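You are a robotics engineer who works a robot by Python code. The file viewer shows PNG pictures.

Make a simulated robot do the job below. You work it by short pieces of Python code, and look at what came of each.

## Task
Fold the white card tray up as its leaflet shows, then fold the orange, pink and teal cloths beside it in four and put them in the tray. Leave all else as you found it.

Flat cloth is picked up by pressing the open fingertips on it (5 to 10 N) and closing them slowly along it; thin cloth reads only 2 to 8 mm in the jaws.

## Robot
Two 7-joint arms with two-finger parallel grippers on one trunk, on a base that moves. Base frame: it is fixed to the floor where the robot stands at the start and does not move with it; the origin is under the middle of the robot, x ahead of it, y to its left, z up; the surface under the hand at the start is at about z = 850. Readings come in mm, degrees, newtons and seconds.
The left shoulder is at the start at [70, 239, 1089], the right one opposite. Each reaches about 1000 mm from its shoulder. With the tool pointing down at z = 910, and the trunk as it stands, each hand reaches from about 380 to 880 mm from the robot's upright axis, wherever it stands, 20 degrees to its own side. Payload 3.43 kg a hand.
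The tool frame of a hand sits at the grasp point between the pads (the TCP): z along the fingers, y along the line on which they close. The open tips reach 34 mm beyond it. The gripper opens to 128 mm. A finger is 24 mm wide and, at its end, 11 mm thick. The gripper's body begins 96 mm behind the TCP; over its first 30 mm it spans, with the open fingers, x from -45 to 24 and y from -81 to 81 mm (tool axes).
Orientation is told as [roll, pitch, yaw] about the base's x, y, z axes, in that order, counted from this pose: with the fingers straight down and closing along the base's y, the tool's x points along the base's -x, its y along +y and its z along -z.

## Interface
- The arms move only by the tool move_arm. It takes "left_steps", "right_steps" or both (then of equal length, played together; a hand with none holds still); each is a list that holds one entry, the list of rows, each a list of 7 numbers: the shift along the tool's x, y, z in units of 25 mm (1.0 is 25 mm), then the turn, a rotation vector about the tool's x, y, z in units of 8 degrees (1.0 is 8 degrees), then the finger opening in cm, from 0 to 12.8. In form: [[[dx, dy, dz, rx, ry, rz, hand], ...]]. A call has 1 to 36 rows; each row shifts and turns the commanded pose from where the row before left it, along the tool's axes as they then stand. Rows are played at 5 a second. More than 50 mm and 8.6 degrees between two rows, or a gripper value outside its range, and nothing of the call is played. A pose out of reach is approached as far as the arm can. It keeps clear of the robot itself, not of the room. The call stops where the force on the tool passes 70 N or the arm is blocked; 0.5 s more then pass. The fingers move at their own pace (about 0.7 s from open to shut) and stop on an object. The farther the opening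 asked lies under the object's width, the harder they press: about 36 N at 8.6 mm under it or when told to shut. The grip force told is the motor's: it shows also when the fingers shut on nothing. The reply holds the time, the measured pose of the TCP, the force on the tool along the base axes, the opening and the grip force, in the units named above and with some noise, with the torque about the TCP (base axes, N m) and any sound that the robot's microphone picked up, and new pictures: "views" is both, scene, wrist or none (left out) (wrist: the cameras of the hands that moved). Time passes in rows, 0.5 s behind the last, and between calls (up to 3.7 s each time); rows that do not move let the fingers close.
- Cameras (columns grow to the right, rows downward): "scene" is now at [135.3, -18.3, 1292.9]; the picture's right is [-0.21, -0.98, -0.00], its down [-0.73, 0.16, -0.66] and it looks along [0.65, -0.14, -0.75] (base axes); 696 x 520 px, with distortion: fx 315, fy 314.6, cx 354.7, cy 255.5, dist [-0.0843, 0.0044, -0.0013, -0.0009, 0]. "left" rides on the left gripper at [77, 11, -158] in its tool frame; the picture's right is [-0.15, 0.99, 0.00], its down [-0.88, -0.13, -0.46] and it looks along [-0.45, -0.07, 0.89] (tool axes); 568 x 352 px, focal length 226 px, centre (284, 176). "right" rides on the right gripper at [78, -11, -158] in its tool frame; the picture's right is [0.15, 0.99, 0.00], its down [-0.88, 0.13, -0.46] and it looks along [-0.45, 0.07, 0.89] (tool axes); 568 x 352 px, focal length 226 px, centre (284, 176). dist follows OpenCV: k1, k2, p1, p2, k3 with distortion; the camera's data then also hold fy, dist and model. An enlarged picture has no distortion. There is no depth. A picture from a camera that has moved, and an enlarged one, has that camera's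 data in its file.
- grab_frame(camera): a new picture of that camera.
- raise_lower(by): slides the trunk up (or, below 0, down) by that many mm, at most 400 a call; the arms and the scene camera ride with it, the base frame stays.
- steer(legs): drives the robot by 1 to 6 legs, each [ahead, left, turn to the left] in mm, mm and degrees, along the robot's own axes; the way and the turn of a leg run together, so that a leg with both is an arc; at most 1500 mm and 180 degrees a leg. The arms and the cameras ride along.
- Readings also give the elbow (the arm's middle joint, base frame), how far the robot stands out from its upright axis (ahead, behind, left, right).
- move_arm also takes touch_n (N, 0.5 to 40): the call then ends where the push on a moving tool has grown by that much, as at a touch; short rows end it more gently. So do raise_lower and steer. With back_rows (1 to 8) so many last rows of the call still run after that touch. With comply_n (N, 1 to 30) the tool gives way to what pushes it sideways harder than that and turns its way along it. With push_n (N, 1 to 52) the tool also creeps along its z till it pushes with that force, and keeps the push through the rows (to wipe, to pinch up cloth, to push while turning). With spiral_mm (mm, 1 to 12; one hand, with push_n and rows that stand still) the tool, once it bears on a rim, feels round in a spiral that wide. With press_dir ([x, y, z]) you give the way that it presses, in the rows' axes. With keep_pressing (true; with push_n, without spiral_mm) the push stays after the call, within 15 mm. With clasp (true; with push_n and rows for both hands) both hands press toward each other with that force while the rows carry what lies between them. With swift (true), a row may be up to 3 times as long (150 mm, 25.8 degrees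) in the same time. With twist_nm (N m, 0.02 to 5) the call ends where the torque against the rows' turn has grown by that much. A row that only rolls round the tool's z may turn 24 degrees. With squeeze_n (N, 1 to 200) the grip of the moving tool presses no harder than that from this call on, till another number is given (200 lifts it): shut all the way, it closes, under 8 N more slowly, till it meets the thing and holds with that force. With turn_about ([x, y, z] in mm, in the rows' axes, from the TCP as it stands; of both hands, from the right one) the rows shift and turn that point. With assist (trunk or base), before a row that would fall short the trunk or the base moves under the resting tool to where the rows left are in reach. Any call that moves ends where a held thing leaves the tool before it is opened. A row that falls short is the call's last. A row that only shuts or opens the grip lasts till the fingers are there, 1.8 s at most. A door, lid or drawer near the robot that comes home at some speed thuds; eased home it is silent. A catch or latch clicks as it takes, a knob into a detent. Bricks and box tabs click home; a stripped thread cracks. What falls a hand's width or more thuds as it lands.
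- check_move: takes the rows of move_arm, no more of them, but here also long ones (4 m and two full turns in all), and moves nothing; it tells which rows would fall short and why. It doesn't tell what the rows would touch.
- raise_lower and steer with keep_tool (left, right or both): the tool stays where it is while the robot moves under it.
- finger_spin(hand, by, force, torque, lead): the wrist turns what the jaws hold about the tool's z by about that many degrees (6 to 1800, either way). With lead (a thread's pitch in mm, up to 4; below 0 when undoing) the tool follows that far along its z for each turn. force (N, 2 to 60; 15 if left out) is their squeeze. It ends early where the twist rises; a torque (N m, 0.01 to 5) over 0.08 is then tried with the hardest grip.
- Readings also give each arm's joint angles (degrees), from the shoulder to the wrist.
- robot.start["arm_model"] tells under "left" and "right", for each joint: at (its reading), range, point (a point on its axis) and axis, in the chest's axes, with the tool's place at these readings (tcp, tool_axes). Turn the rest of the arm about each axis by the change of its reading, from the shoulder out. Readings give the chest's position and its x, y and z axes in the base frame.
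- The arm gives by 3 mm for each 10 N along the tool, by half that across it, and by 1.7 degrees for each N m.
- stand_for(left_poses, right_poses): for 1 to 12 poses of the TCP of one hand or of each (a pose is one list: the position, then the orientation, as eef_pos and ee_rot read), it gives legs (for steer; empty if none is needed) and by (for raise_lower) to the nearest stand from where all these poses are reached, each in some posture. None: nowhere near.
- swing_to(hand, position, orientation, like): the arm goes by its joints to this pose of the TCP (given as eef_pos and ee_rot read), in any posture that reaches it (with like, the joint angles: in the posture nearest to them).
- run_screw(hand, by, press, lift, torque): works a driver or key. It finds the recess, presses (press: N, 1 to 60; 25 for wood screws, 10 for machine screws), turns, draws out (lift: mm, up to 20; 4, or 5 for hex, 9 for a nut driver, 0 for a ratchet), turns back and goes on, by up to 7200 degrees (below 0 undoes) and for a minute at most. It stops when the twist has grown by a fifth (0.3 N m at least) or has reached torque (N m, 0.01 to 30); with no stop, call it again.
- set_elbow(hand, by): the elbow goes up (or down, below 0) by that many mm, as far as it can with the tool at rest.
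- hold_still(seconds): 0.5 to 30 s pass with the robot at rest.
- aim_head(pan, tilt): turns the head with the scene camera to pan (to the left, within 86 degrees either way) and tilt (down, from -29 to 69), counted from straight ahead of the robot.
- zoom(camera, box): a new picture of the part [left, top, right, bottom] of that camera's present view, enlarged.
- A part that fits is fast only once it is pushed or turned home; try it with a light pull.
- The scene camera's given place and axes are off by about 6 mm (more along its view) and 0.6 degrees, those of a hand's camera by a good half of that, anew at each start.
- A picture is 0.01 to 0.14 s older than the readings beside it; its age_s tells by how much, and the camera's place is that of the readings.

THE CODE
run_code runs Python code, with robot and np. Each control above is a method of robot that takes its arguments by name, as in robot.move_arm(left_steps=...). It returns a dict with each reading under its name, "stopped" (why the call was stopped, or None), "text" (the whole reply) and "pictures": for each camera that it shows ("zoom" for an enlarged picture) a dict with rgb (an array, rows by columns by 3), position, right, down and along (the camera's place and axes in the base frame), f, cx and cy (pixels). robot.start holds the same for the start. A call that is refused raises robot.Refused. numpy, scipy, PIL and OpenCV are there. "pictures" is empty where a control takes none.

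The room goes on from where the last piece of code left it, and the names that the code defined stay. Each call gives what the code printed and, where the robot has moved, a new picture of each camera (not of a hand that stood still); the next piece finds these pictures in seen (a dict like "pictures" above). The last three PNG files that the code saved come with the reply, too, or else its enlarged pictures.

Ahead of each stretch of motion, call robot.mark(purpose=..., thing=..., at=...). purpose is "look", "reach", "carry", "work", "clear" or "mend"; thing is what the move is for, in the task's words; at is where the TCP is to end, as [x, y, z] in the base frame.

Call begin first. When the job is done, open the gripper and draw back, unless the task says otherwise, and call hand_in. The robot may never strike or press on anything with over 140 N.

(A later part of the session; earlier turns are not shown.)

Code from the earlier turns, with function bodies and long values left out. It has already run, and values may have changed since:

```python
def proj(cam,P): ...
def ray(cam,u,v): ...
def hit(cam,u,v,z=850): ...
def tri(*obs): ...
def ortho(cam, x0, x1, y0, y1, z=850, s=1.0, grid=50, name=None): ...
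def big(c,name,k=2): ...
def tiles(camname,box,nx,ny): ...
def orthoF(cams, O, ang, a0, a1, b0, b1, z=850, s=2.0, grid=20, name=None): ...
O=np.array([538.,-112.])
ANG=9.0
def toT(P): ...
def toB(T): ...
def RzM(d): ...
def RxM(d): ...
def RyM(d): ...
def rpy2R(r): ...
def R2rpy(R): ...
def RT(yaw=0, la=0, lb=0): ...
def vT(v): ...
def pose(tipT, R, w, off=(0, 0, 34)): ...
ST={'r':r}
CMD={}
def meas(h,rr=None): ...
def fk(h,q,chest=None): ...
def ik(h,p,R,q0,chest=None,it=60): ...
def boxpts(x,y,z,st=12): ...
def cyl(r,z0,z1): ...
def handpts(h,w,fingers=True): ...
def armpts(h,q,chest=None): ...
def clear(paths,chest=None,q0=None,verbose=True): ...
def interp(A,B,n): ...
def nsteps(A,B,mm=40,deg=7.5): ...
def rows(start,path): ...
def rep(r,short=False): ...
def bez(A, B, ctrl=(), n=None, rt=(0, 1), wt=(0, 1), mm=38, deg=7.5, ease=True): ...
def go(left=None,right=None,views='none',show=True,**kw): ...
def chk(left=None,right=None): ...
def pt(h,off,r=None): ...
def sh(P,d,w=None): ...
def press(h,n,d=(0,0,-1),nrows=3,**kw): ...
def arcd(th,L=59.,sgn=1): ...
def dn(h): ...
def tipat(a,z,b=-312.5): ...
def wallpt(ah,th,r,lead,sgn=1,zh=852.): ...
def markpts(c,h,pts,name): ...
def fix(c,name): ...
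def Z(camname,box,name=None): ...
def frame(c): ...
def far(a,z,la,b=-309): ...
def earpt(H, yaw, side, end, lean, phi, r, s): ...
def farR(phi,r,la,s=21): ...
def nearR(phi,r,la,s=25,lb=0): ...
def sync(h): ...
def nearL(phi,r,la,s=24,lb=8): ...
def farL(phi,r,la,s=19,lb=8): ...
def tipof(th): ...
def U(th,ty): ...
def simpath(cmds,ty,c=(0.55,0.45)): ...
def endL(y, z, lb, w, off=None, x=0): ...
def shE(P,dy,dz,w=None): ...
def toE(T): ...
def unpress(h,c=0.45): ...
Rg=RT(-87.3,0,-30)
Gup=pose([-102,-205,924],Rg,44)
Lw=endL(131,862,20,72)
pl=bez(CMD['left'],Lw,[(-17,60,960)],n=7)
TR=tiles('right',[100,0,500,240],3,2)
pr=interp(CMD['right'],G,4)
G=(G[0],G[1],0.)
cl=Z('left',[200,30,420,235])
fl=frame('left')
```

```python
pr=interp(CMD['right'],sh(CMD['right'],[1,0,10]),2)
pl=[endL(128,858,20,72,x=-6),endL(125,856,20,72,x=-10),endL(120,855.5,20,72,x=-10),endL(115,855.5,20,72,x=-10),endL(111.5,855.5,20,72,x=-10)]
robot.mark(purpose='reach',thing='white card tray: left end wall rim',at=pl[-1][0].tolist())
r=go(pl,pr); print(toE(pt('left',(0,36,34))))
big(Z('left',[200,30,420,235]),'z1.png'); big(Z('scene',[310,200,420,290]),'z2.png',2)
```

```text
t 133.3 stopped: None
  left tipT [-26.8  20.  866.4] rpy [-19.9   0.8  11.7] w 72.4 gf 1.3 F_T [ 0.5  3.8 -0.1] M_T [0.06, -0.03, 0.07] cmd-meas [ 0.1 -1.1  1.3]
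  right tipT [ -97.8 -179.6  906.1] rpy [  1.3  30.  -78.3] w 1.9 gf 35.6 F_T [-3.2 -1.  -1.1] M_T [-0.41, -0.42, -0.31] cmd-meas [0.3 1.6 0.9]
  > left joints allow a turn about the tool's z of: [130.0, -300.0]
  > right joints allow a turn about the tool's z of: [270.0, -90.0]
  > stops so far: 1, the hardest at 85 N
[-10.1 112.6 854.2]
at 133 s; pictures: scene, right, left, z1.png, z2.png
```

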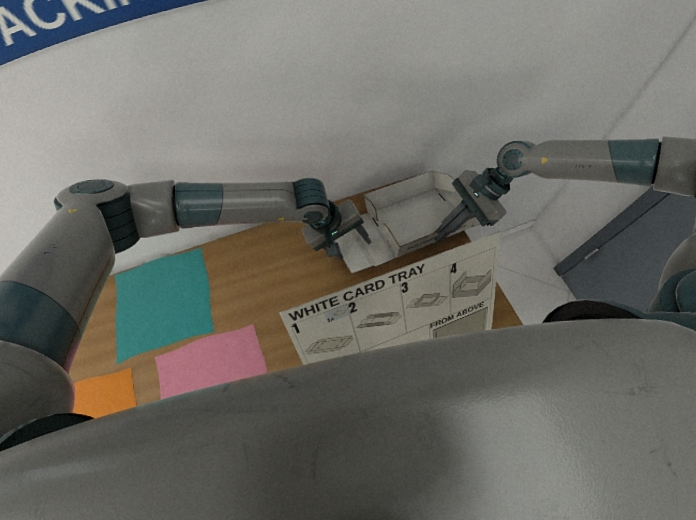

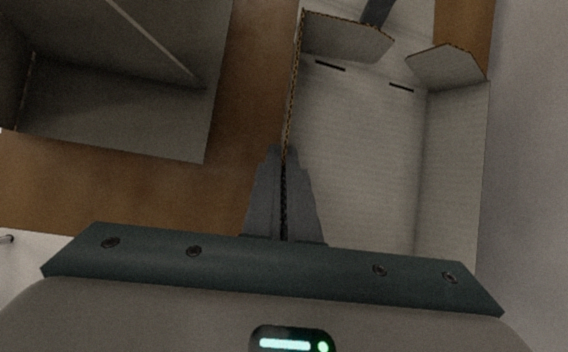

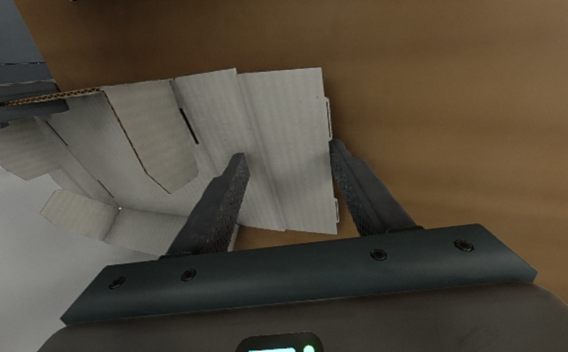

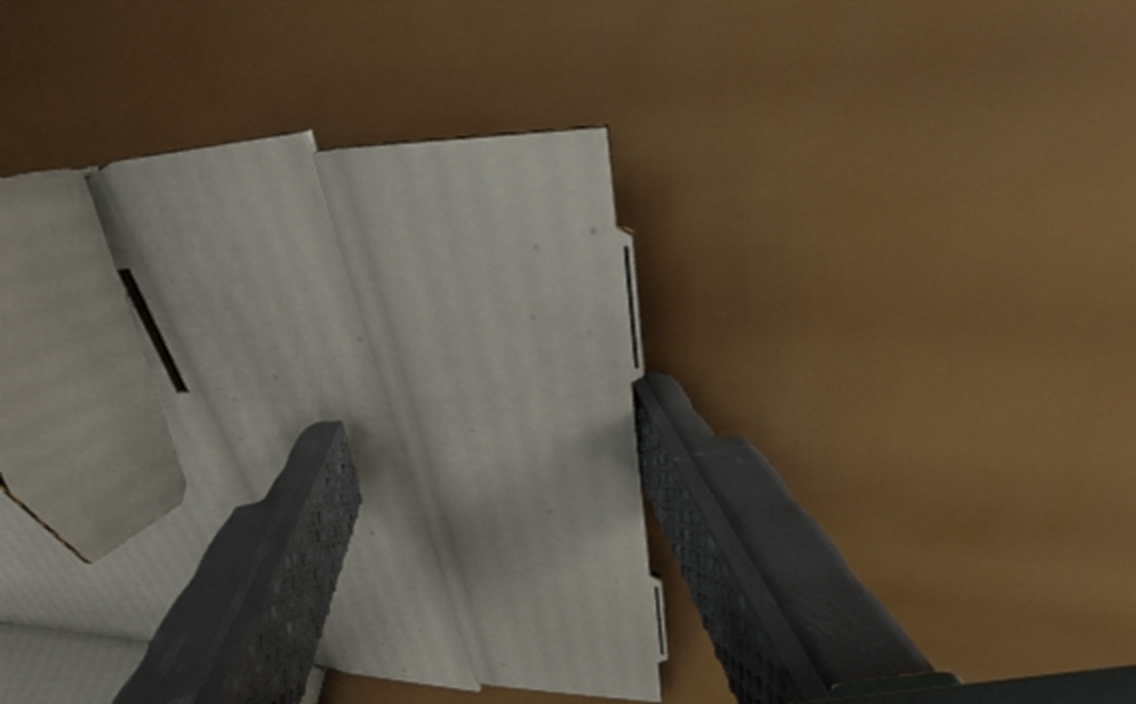

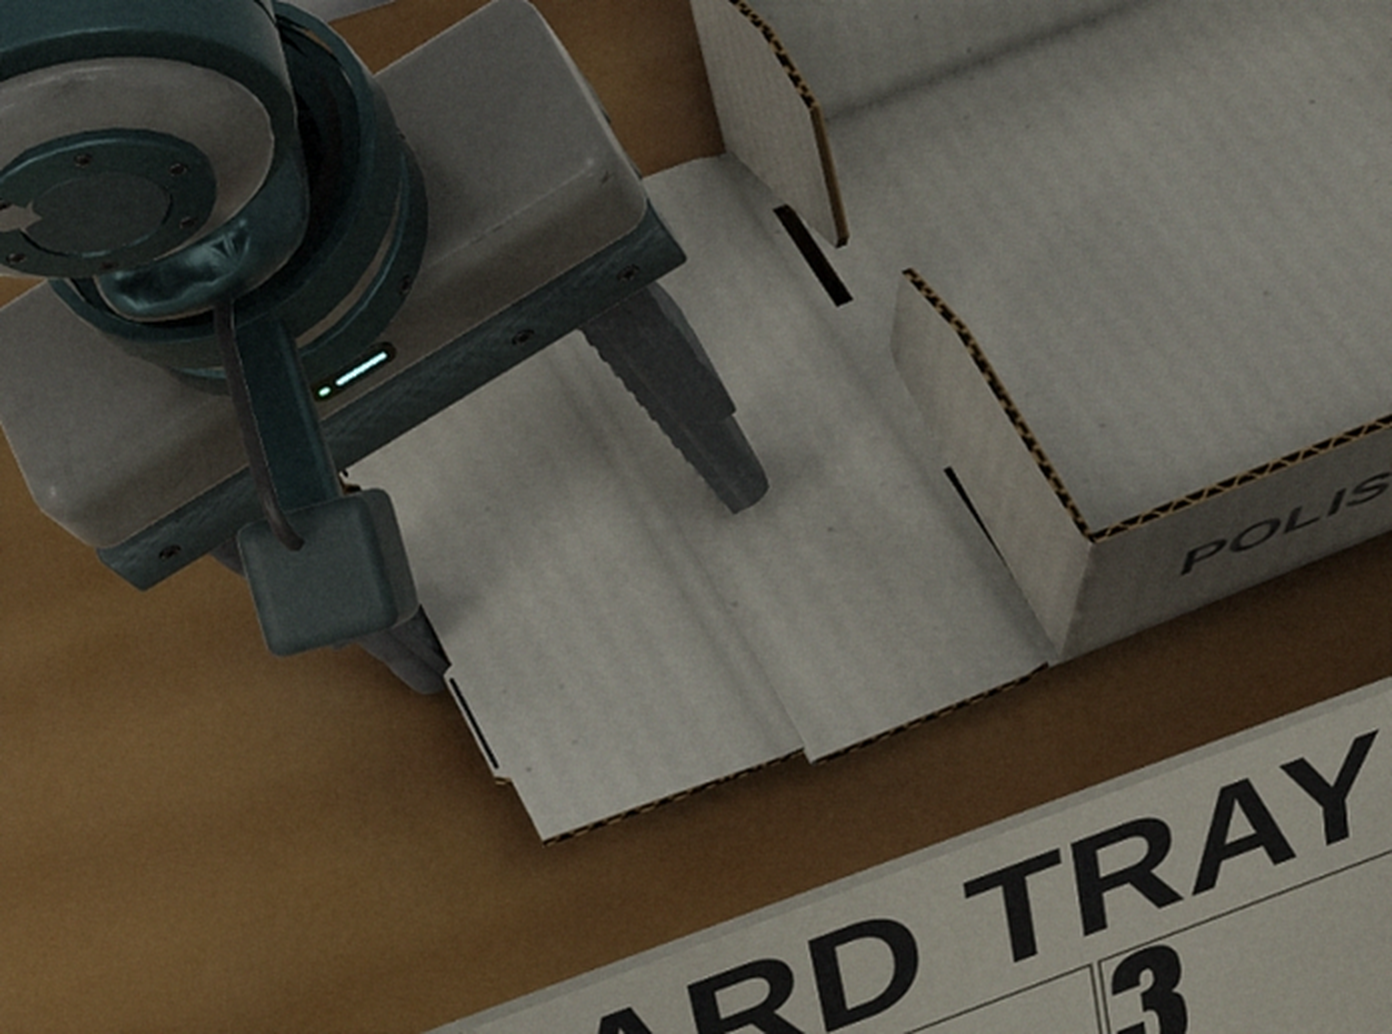

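```python
R1=CMD['right']; Rdown=sh(R1,[-3,0,-35])
pr=[sh(R1,np.array([-3,0,-35])*t) for t in(0.1,0.35,0.65,0.9,1)]
pl=[]
for z,lift in zip([2,6,14,24,33,42,51,60,68,76,83],[0,0.5,3.5,10,17,26,35,44,52,60,67]):
    pl.append(endL(110-(120.8-np.sqrt(120.8**2-z*z))-0.10*z,855.5+lift,20,72,x=-10))
clear({'left':pl,'right':pr})
robot.mark(purpose='work',thing='white card tray: fold the left end wall up',at=pl[-1][0].tolist())
r=go(pl,pr); print(toE(pt('left',(0,36,34))))
big(frame('right'),'z1.png'); big(Z('scene',[310,160,490,290]),'z2.png',2)
```

```text
{'left ik': (0, 10), 'left hand-leaf': (70, 2), 'left arm-leaf': (129, 1), 'left wall': (95, 10), 'left table': (2, 0), 'right ik': (0, 10), 'right hand-leaf': (30, 10), 'right arm-leaf': (96, 4), 'right wall': (173, 0), 'right table': (16, 10), 'hands': (127, 10)}
left q [  70.     9.7 -101.    95.3 -114.9   58.4  -77.3] elbow T [  -5.1  396.3 1269.1]
right q [  60.1   62.  -100.2   97.5  -75.8   44.5  -81.6] elbow T [-343.9 -443.5 1301.1]
t 136.1 stopped: None
  left tipT [-25.1 -23.6 934.5] rpy [-20.1   0.8  11.6] w 72.1 gf 0.7 F_T [-0.2  1.8 -1.3] M_T [-0.03, 0.04, 0.01] cmd-meas [ 0.4 -0.3  0.3]
  right tipT [-100.7 -178.9  872.4] rpy [  1.4  30.1 -78.4] w 1.9 gf 36.4 F_T [-3.  -0.3  1.5] M_T [-0.45, -0.53, -0.5] cmd-meas [ 0.3  0.9 -0.4]
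  > left joints allow a turn about the tool's z of: [120.0, -290.0]
  > right joints allow a turn about the tool's z of: [270.0, -90.0]
  > stops so far: 1, the hardest at 85 N
[-10.4  68.9 922.1]
at 136 s; pictures: scene, right, left, z1.png, z2.png
```

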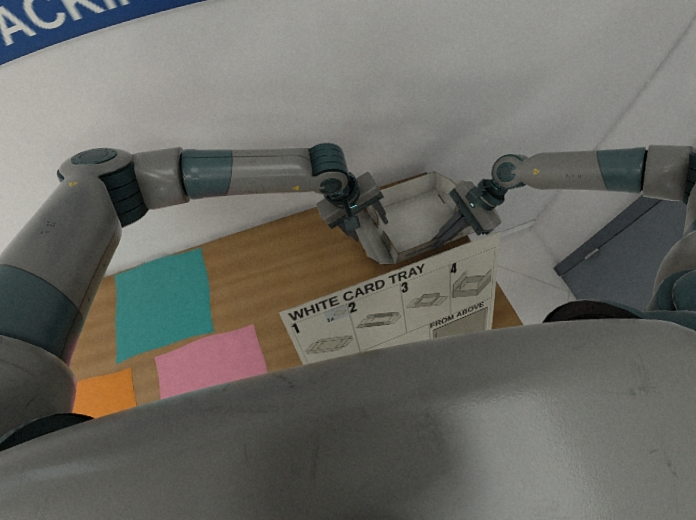

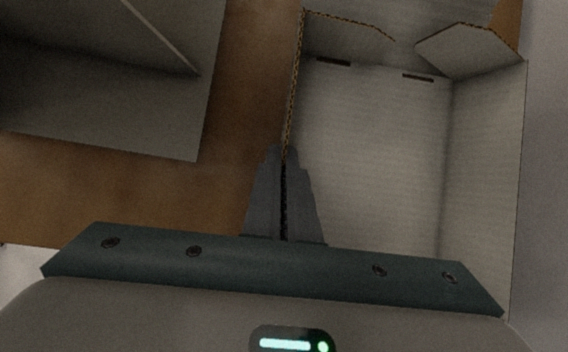

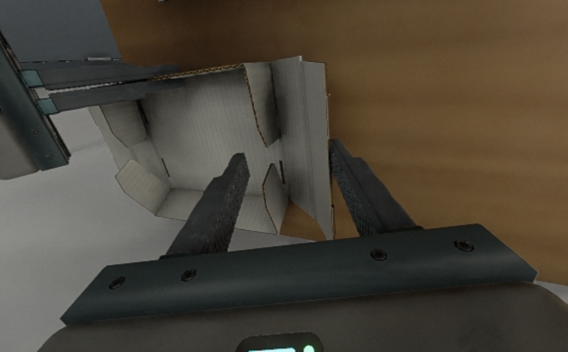

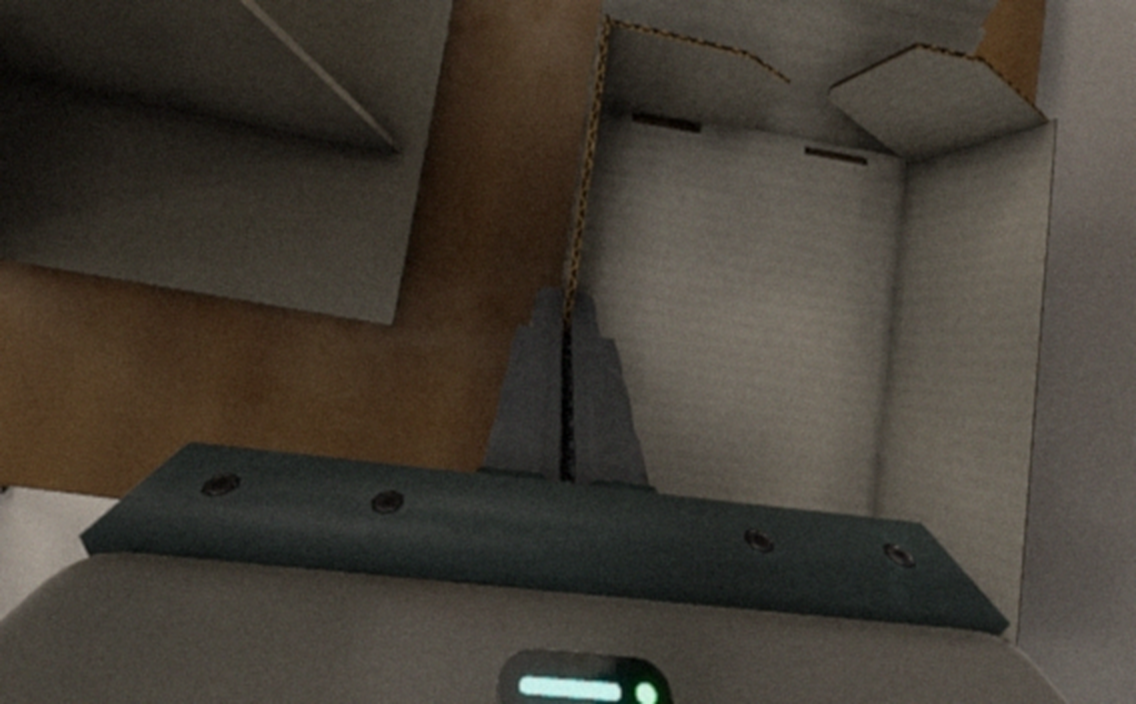

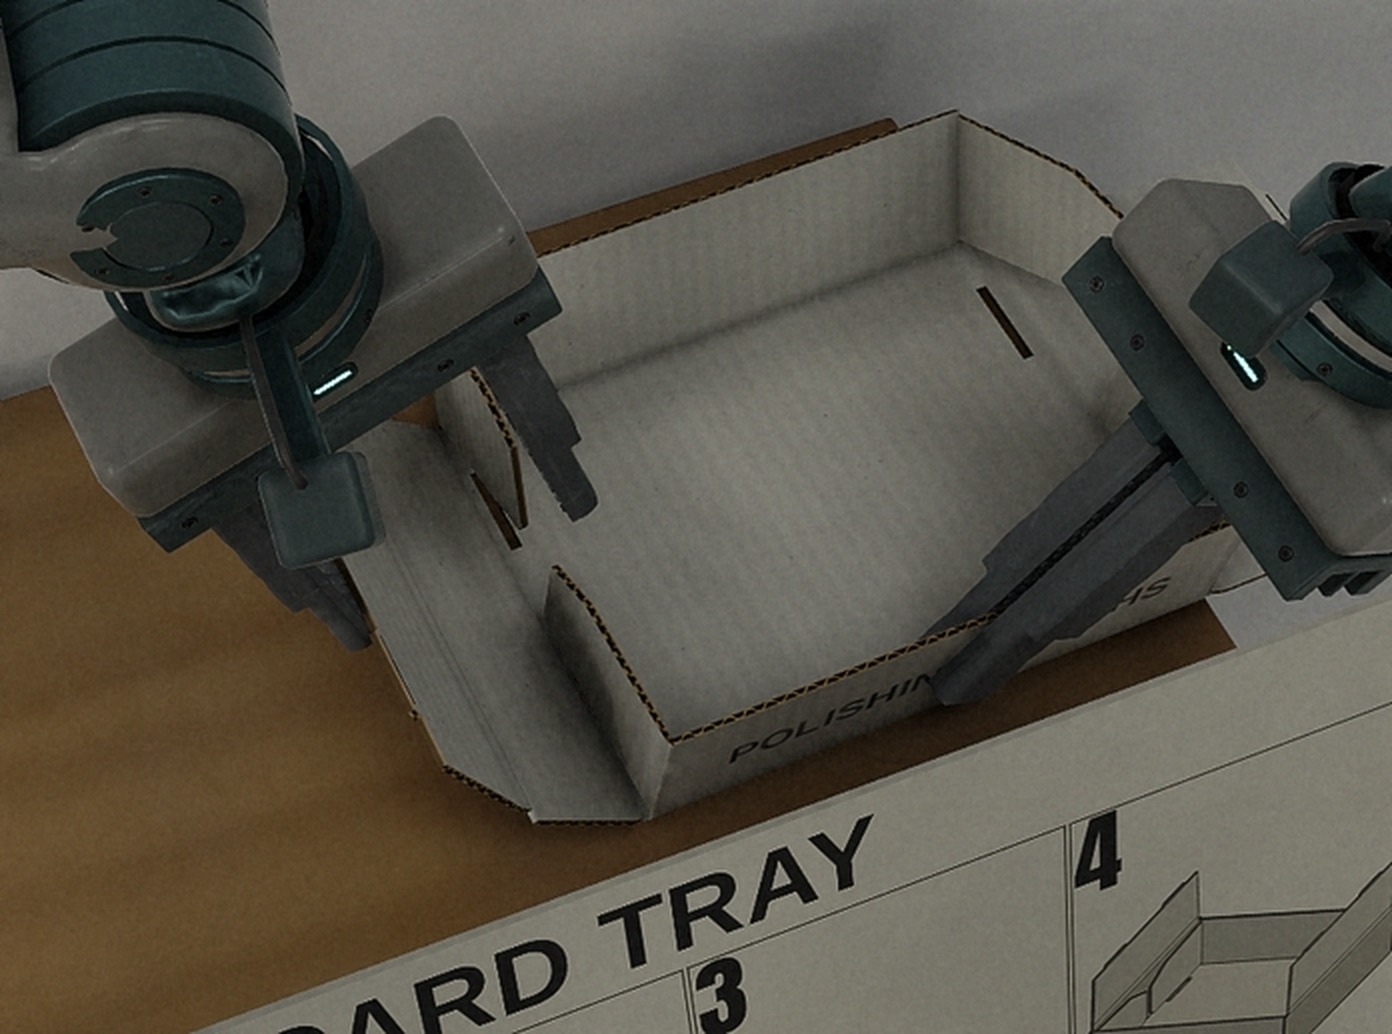

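```python
pl=[]
for y,z,w in((58,78,72),(45,88,72),(30,96,72),(14,101,72),(-2,103,68),(-16,101,62),(-26,93,56),(-32,82,50),(-34.5,72,44)):
    pl.append(endL(y-1,853+z,20,w,x=-5))
clear({'left':pl})
robot.mark(purpose='work',thing='white card tray: fold the left end wall up and over the ears',at=pl[-1][0].tolist())
r=go(left=pl); print(toE(pt('left',(0,22,34))))
big(frame('right'),'z1.png'); big(Z('scene',[340,190,450,280]),'z2.png',2); big(Z('left',[140,0,420,230]),'z3.png')
```

```text
{'left ik': (0, 8), 'left hand-leaf': (79, 0), 'left arm-leaf': (155, 8), 'left wall': (93, 1), 'left table': (71, 8), 'right ik': (0, 0), 'right hand-leaf': (30, 0), 'right arm-leaf': (97, 0), 'right wall': (175, 0), 'right table': (16, 0), 'hands': (60, 8)}
left q [  69.3   -2.5  -99.5   79.1 -110.8   58.3  -82.4] elbow T [ -21.8  306.5 1265.2]
t 138.3 stopped: None
  left tipT [ -15.3 -116.4  935.4] rpy [-20.1   0.9  11.4] w 43.5 gf 0.1 F_T [-0.2 -0.2  5. ] M_T [0.04, -0.06, 0.06] cmd-meas [-0.2  1.8 -2.8]
  right tipT [-101.2 -178.8  872.3] rpy [  1.4  30.  -78.4] w 1.9 gf 35.7 F_T [-3.   0.7  1.5] M_T [-0.44, -0.45, -0.4] cmd-meas [ 0.8  0.8 -0.3]
  > left joints allow a turn about the tool's z of: [90.0, -280.0]
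  > stops so far: 1, the hardest at 85 N
[ -4.8 -37.4 927.8]
at 138 s; pictures: scene, left, z1.png, z2.png, z3.png
```

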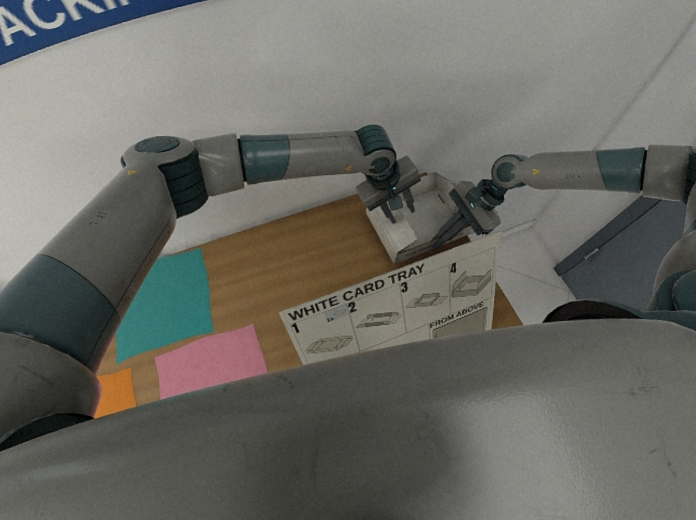

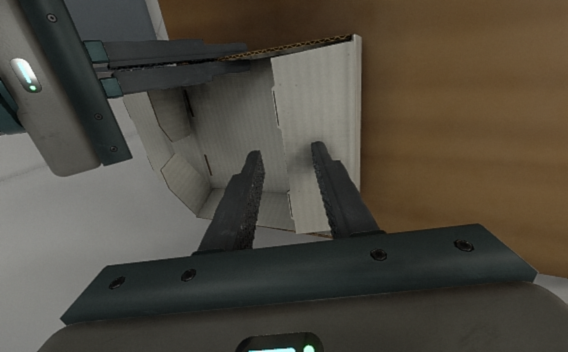

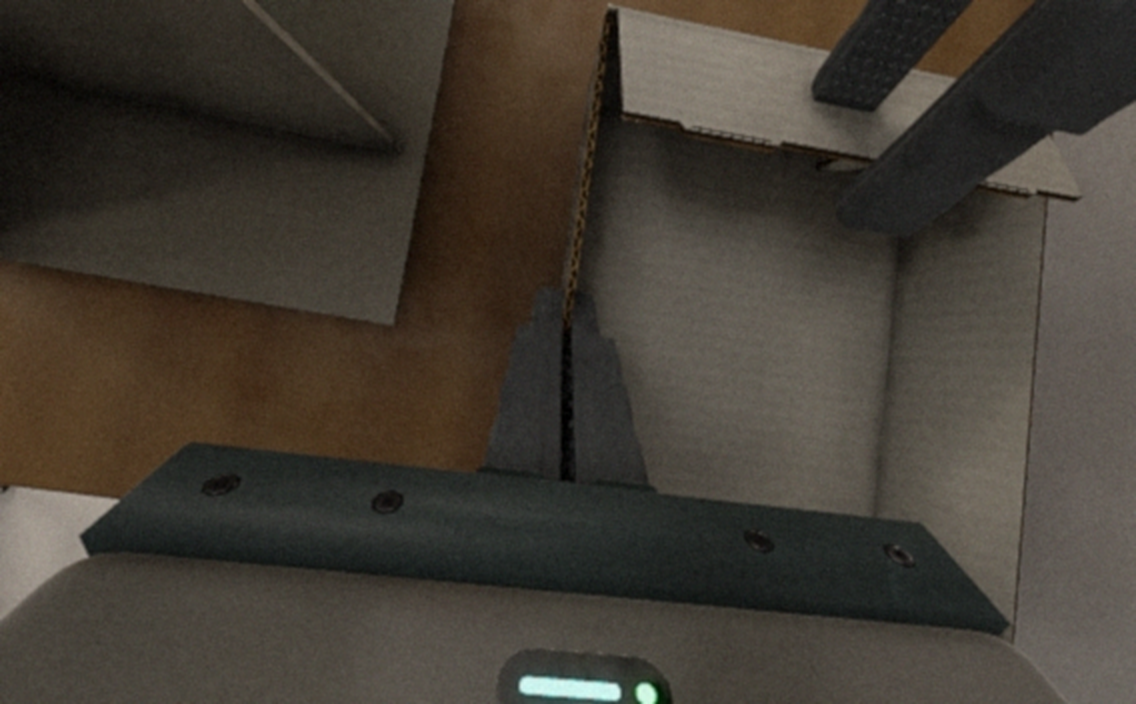

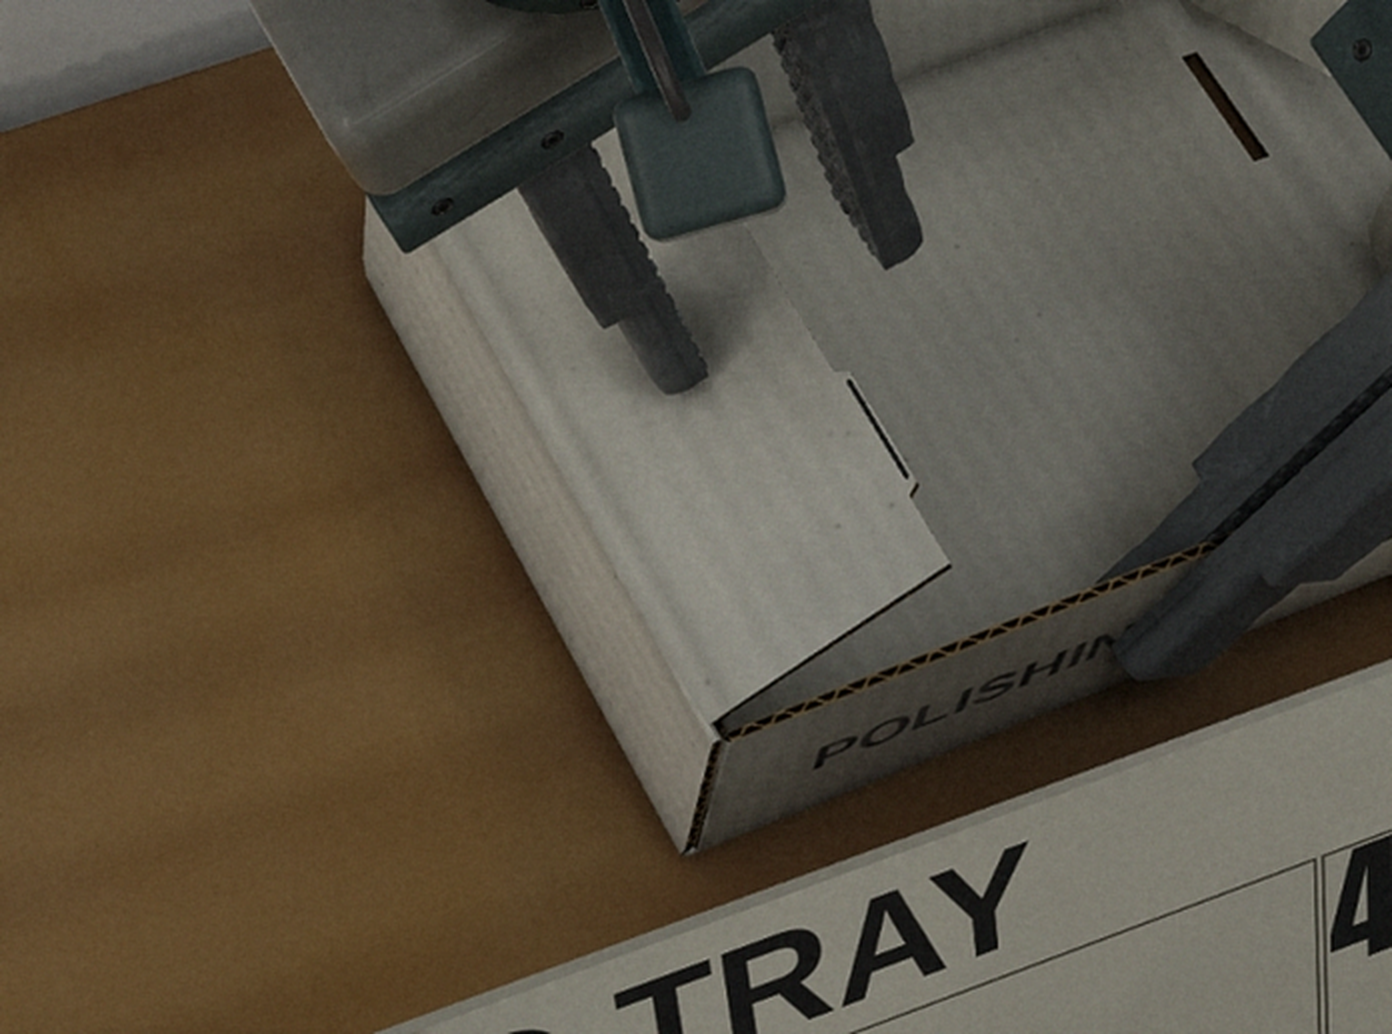

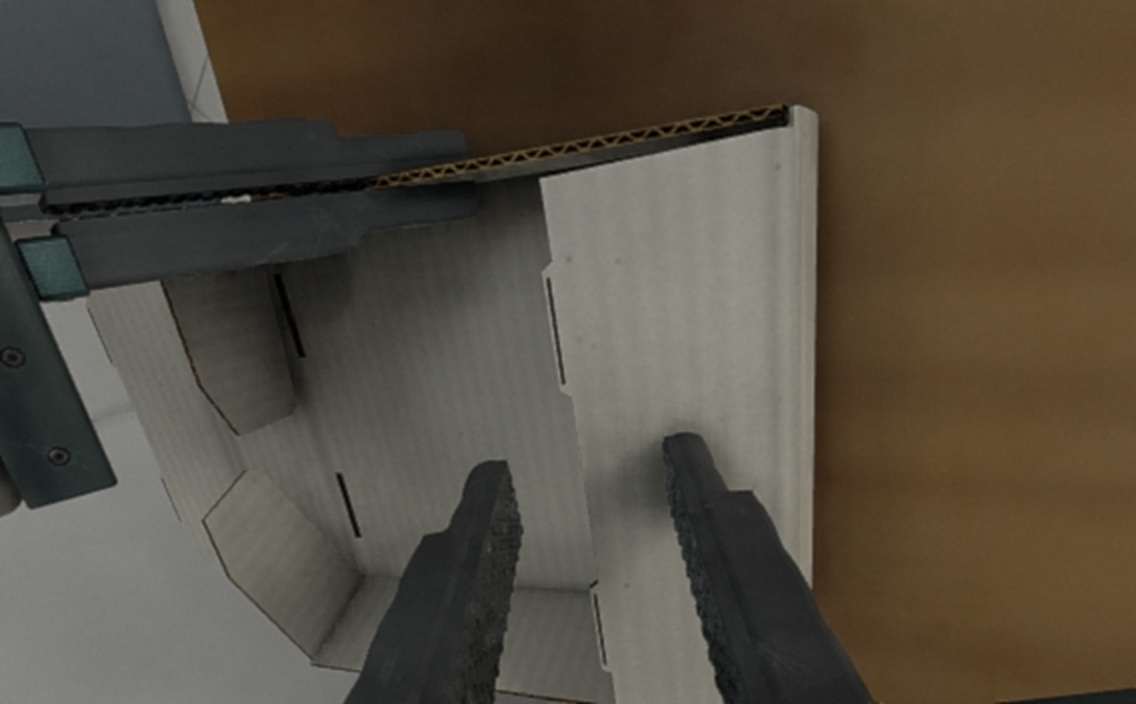

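```python
big(Z('right',[380,30,560,140]),'z1.png')
TL=tiles('left',[230,20,400,240],2,3)
orthoF(TL,O,ANG,-120,90,-150,-40,z=914,s=4,grid=10,name='o1.png')
print(toT(TL[0]['position']))
```

```text
[ -94.   -44.5 1114. ]
at 138 s; pictures: z1.png, o1.png
```

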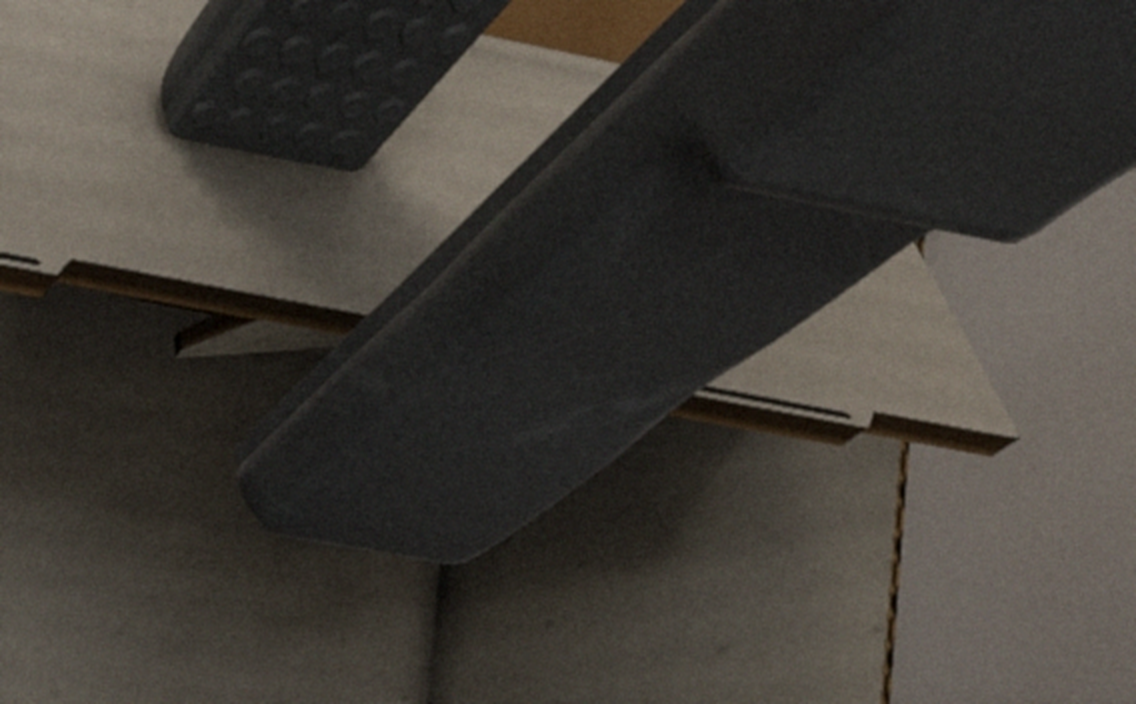

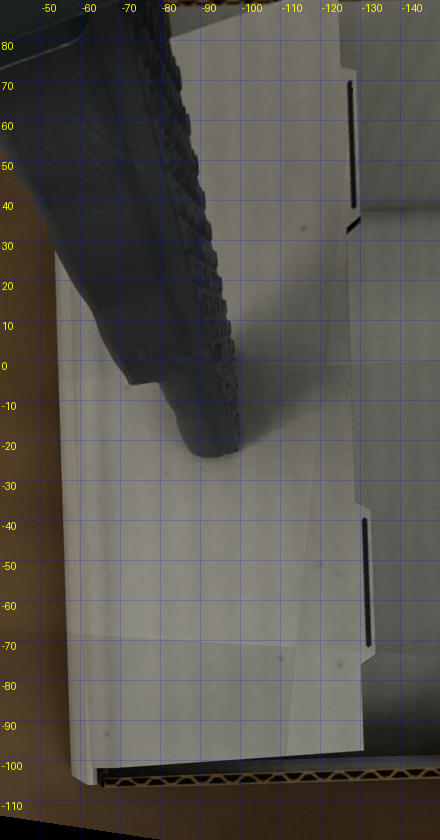

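```python
def endLi(y,z,lb,w,x=-3): return endL(y,853+z,lb,w,off=(0,-w/2,34),x=x)
def delayw(path,start,k=1):
    ws=[start[2]]*k+[p[2] for p in path]; ps=list(path)+[path[-1]]*k
    return [(p[0],p[1],w) for p,w in zip(ps,ws)]
pl=[endL(-36,853+68,20,34,x=-4),endL(-35,853+66.5,19,22,x=-3),endL(-35,853+66.5,15,14,x=-3),endLi(-48,68.5,8,14),endLi(-47.5,67.5,2,14),endLi(-47,66.5,-3,14),endLi(-47,66.5,-3,28),endLi(-47,66.5,-3,42),endLi(-47,66.5,-3,55)]
pl=delayw(pl,CMD['left'])
clear({'left':pl})
robot.mark(purpose='work',thing='white card tray: roll the left inner wall over the ears',at=pl[-1][0].tolist())
r=go(left=pl); print(toE(pt('left',(0,-27.5,34))),toE(pt('left',(0,27.5,34))))
big(frame('right'),'z1.png'); big(Z('scene',[340,190,450,280]),'z2.png',2); big(Z('left',[140,0,420,230]),'z3.png')
```

```text
{'left ik': (0, 9), 'left hand-leaf': (83, 9), 'left arm-leaf': (154, 1), 'left wall': (112, 1), 'left table': (64, 1), 'right ik': (0, 0), 'right hand-leaf': (30, 0), 'right arm-leaf': (97, 0), 'right wall': (175, 0), 'right table': (16, 0), 'hands': (41, 5)}
left q [  72.5  -13.3 -104.2   64.6 -101.5   76.9  -86.7] elbow T [ -43.5  229.9 1290.2]
t 140.5 stopped: None
  left tipT [-15.2 -78.7 921.6] rpy [ 2.4  0.  11.7] w 55.6 gf 0.1 F_T [-0.7 -1.7  2.4] M_T [0.02, 0.05, -0.03] cmd-meas [-0.2  0.5 -0.7]
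  right tipT [-100.9 -178.   872.3] rpy [  1.4  30.1 -78.2] w 1.9 gf 35.8 F_T [-2.3  1.6  1.4] M_T [0.01, -0.44, -0.24] cmd-meas [ 0.4  0.  -0.3]
  > left joints allow a turn about the tool's z of: [80.0, -270.0]
  > stops so far: 1, the hardest at 85 N
[ -3.  -47.9 920.5] [ -3.    7.1 922.8]
at 140 s; pictures: scene, left, z1.png, z2.png, z3.png
```

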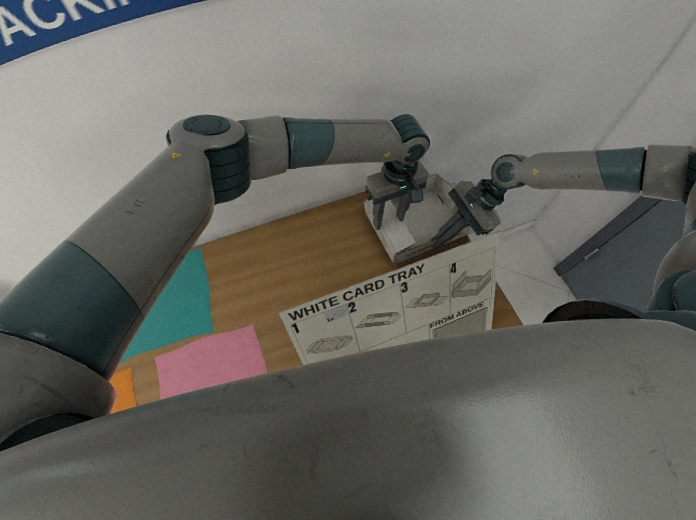

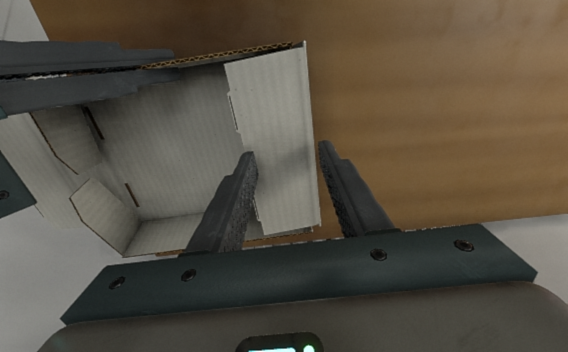

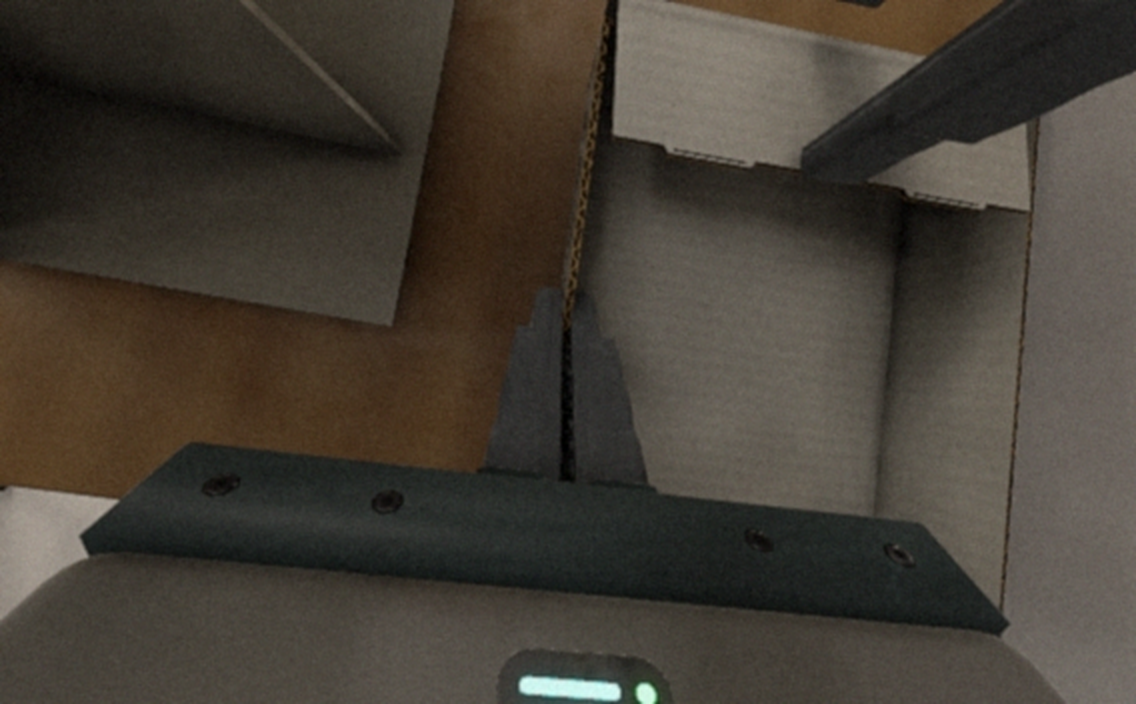

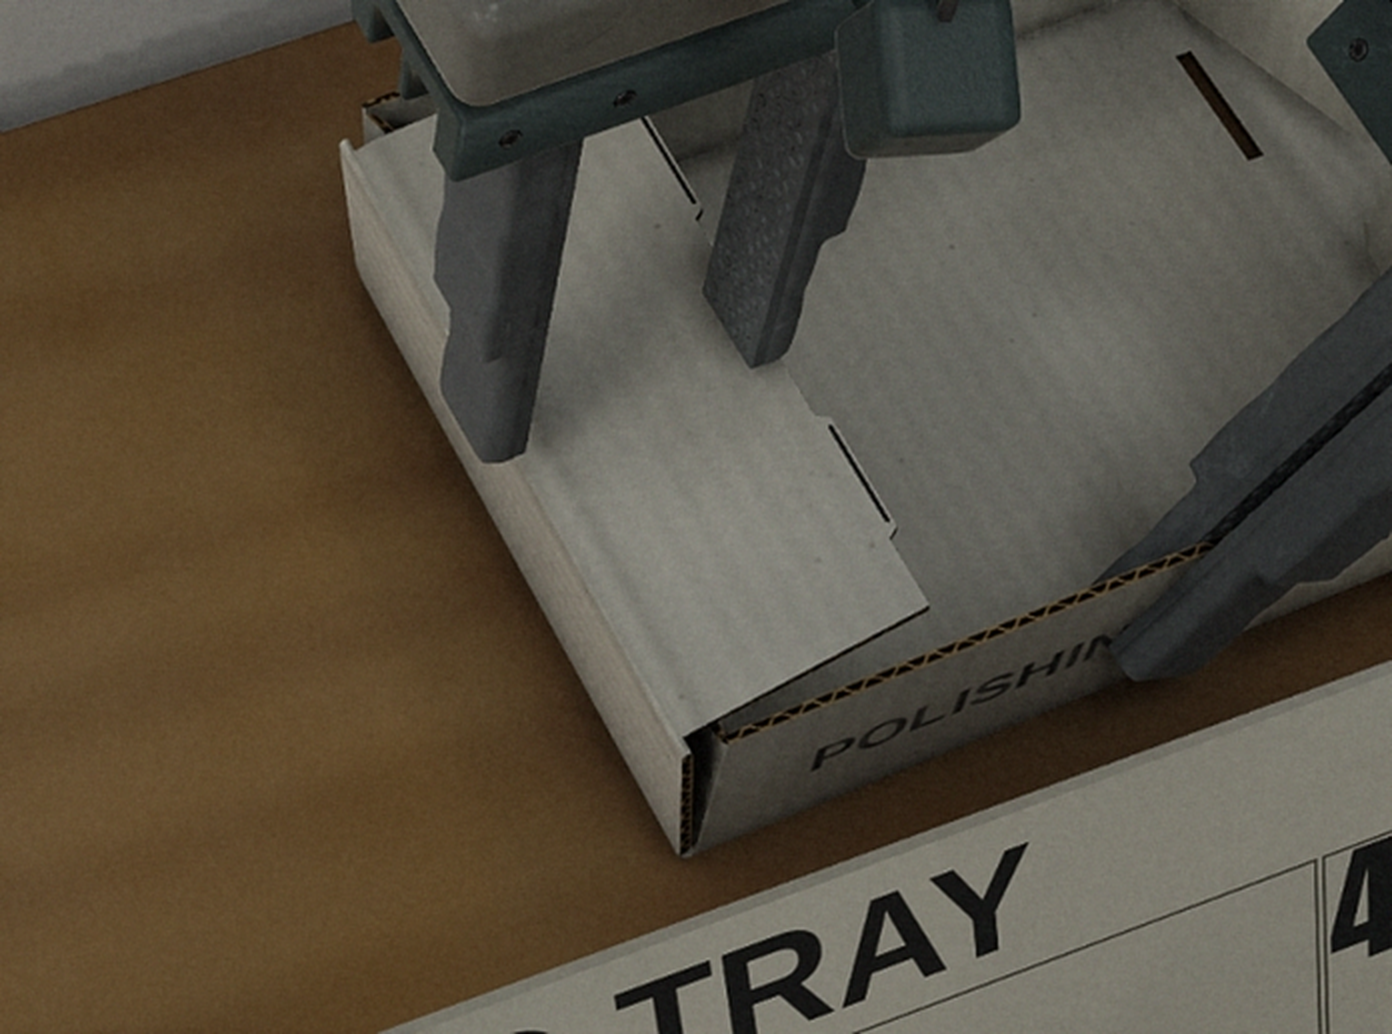

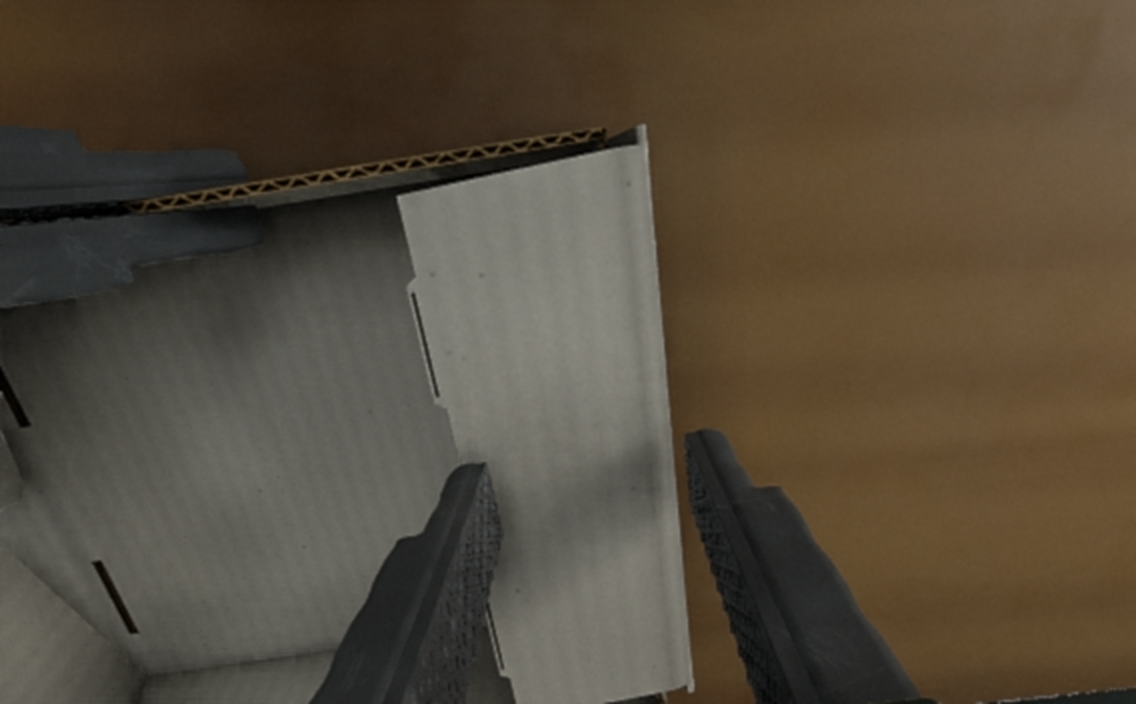

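```python
pl=[endLi(y,z,lb,w) for y,z,lb,w in((-47,60,-2,55),(-46.5,53,-1,52),(-45,47,0,48),(-43,41,0,44),(-40,35.5,0,40.5),(-36.5,31,0,37),(-32.5,27,0,33),(-28,24,0,28.5),(-23.5,21.5,0,24))]
robot.mark(purpose='work',thing='white card tray: roll the left inner wall over the ears',at=pl[-1][0].tolist())
r=go(left=pl); print(toE(pt('left',(0,-12,34))),toE(pt('left',(0,12,34))))
big(Z('right',[270,0,568,150]),'z1.png'); big(Z('scene',[340,190,450,280]),'z2.png',2); big(Z('left',[140,0,420,230]),'z3.png')
```

```text
t 142.6 stopped: stopped in row 9 (left hand): the force on the tool passed its limit at 79 N (the readings are from after the stop); the commanded pose is now the measured one
  left tipT [-13.6 -77.7 910. ] rpy [ 2.5  0.2 11.7] w 23.8 gf 0.1 F_T [-3.6  1.1 10.2] M_T [0.13, 0.04, 0.0] cmd-meas [0. 0. 0.]
  right tipT [ -99.1 -179.5  872.2] rpy [  1.7  30.2 -78. ] w 2.2 gf 35.8 F_T [-5.4  3.8  5. ] M_T [0.19, -0.45, -0.21] cmd-meas [-1.3  1.6 -0.2]
  > left joints allow a turn about the tool's z of: [80.0, -270.0]
  > stops so far: 2, the hardest at 85 N
  > stopped in row 9 (left hand): the force on the tool passed its limit at 79 N (the readings are from after the stop); the commanded pose is now the measured one
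[ -1.4 -31.4 909.5] [ -1.4  -7.5 910.6]
at 143 s; hardest force stop 79 N; pictures: scene, left, z1.png, z2.png, z3.png
```

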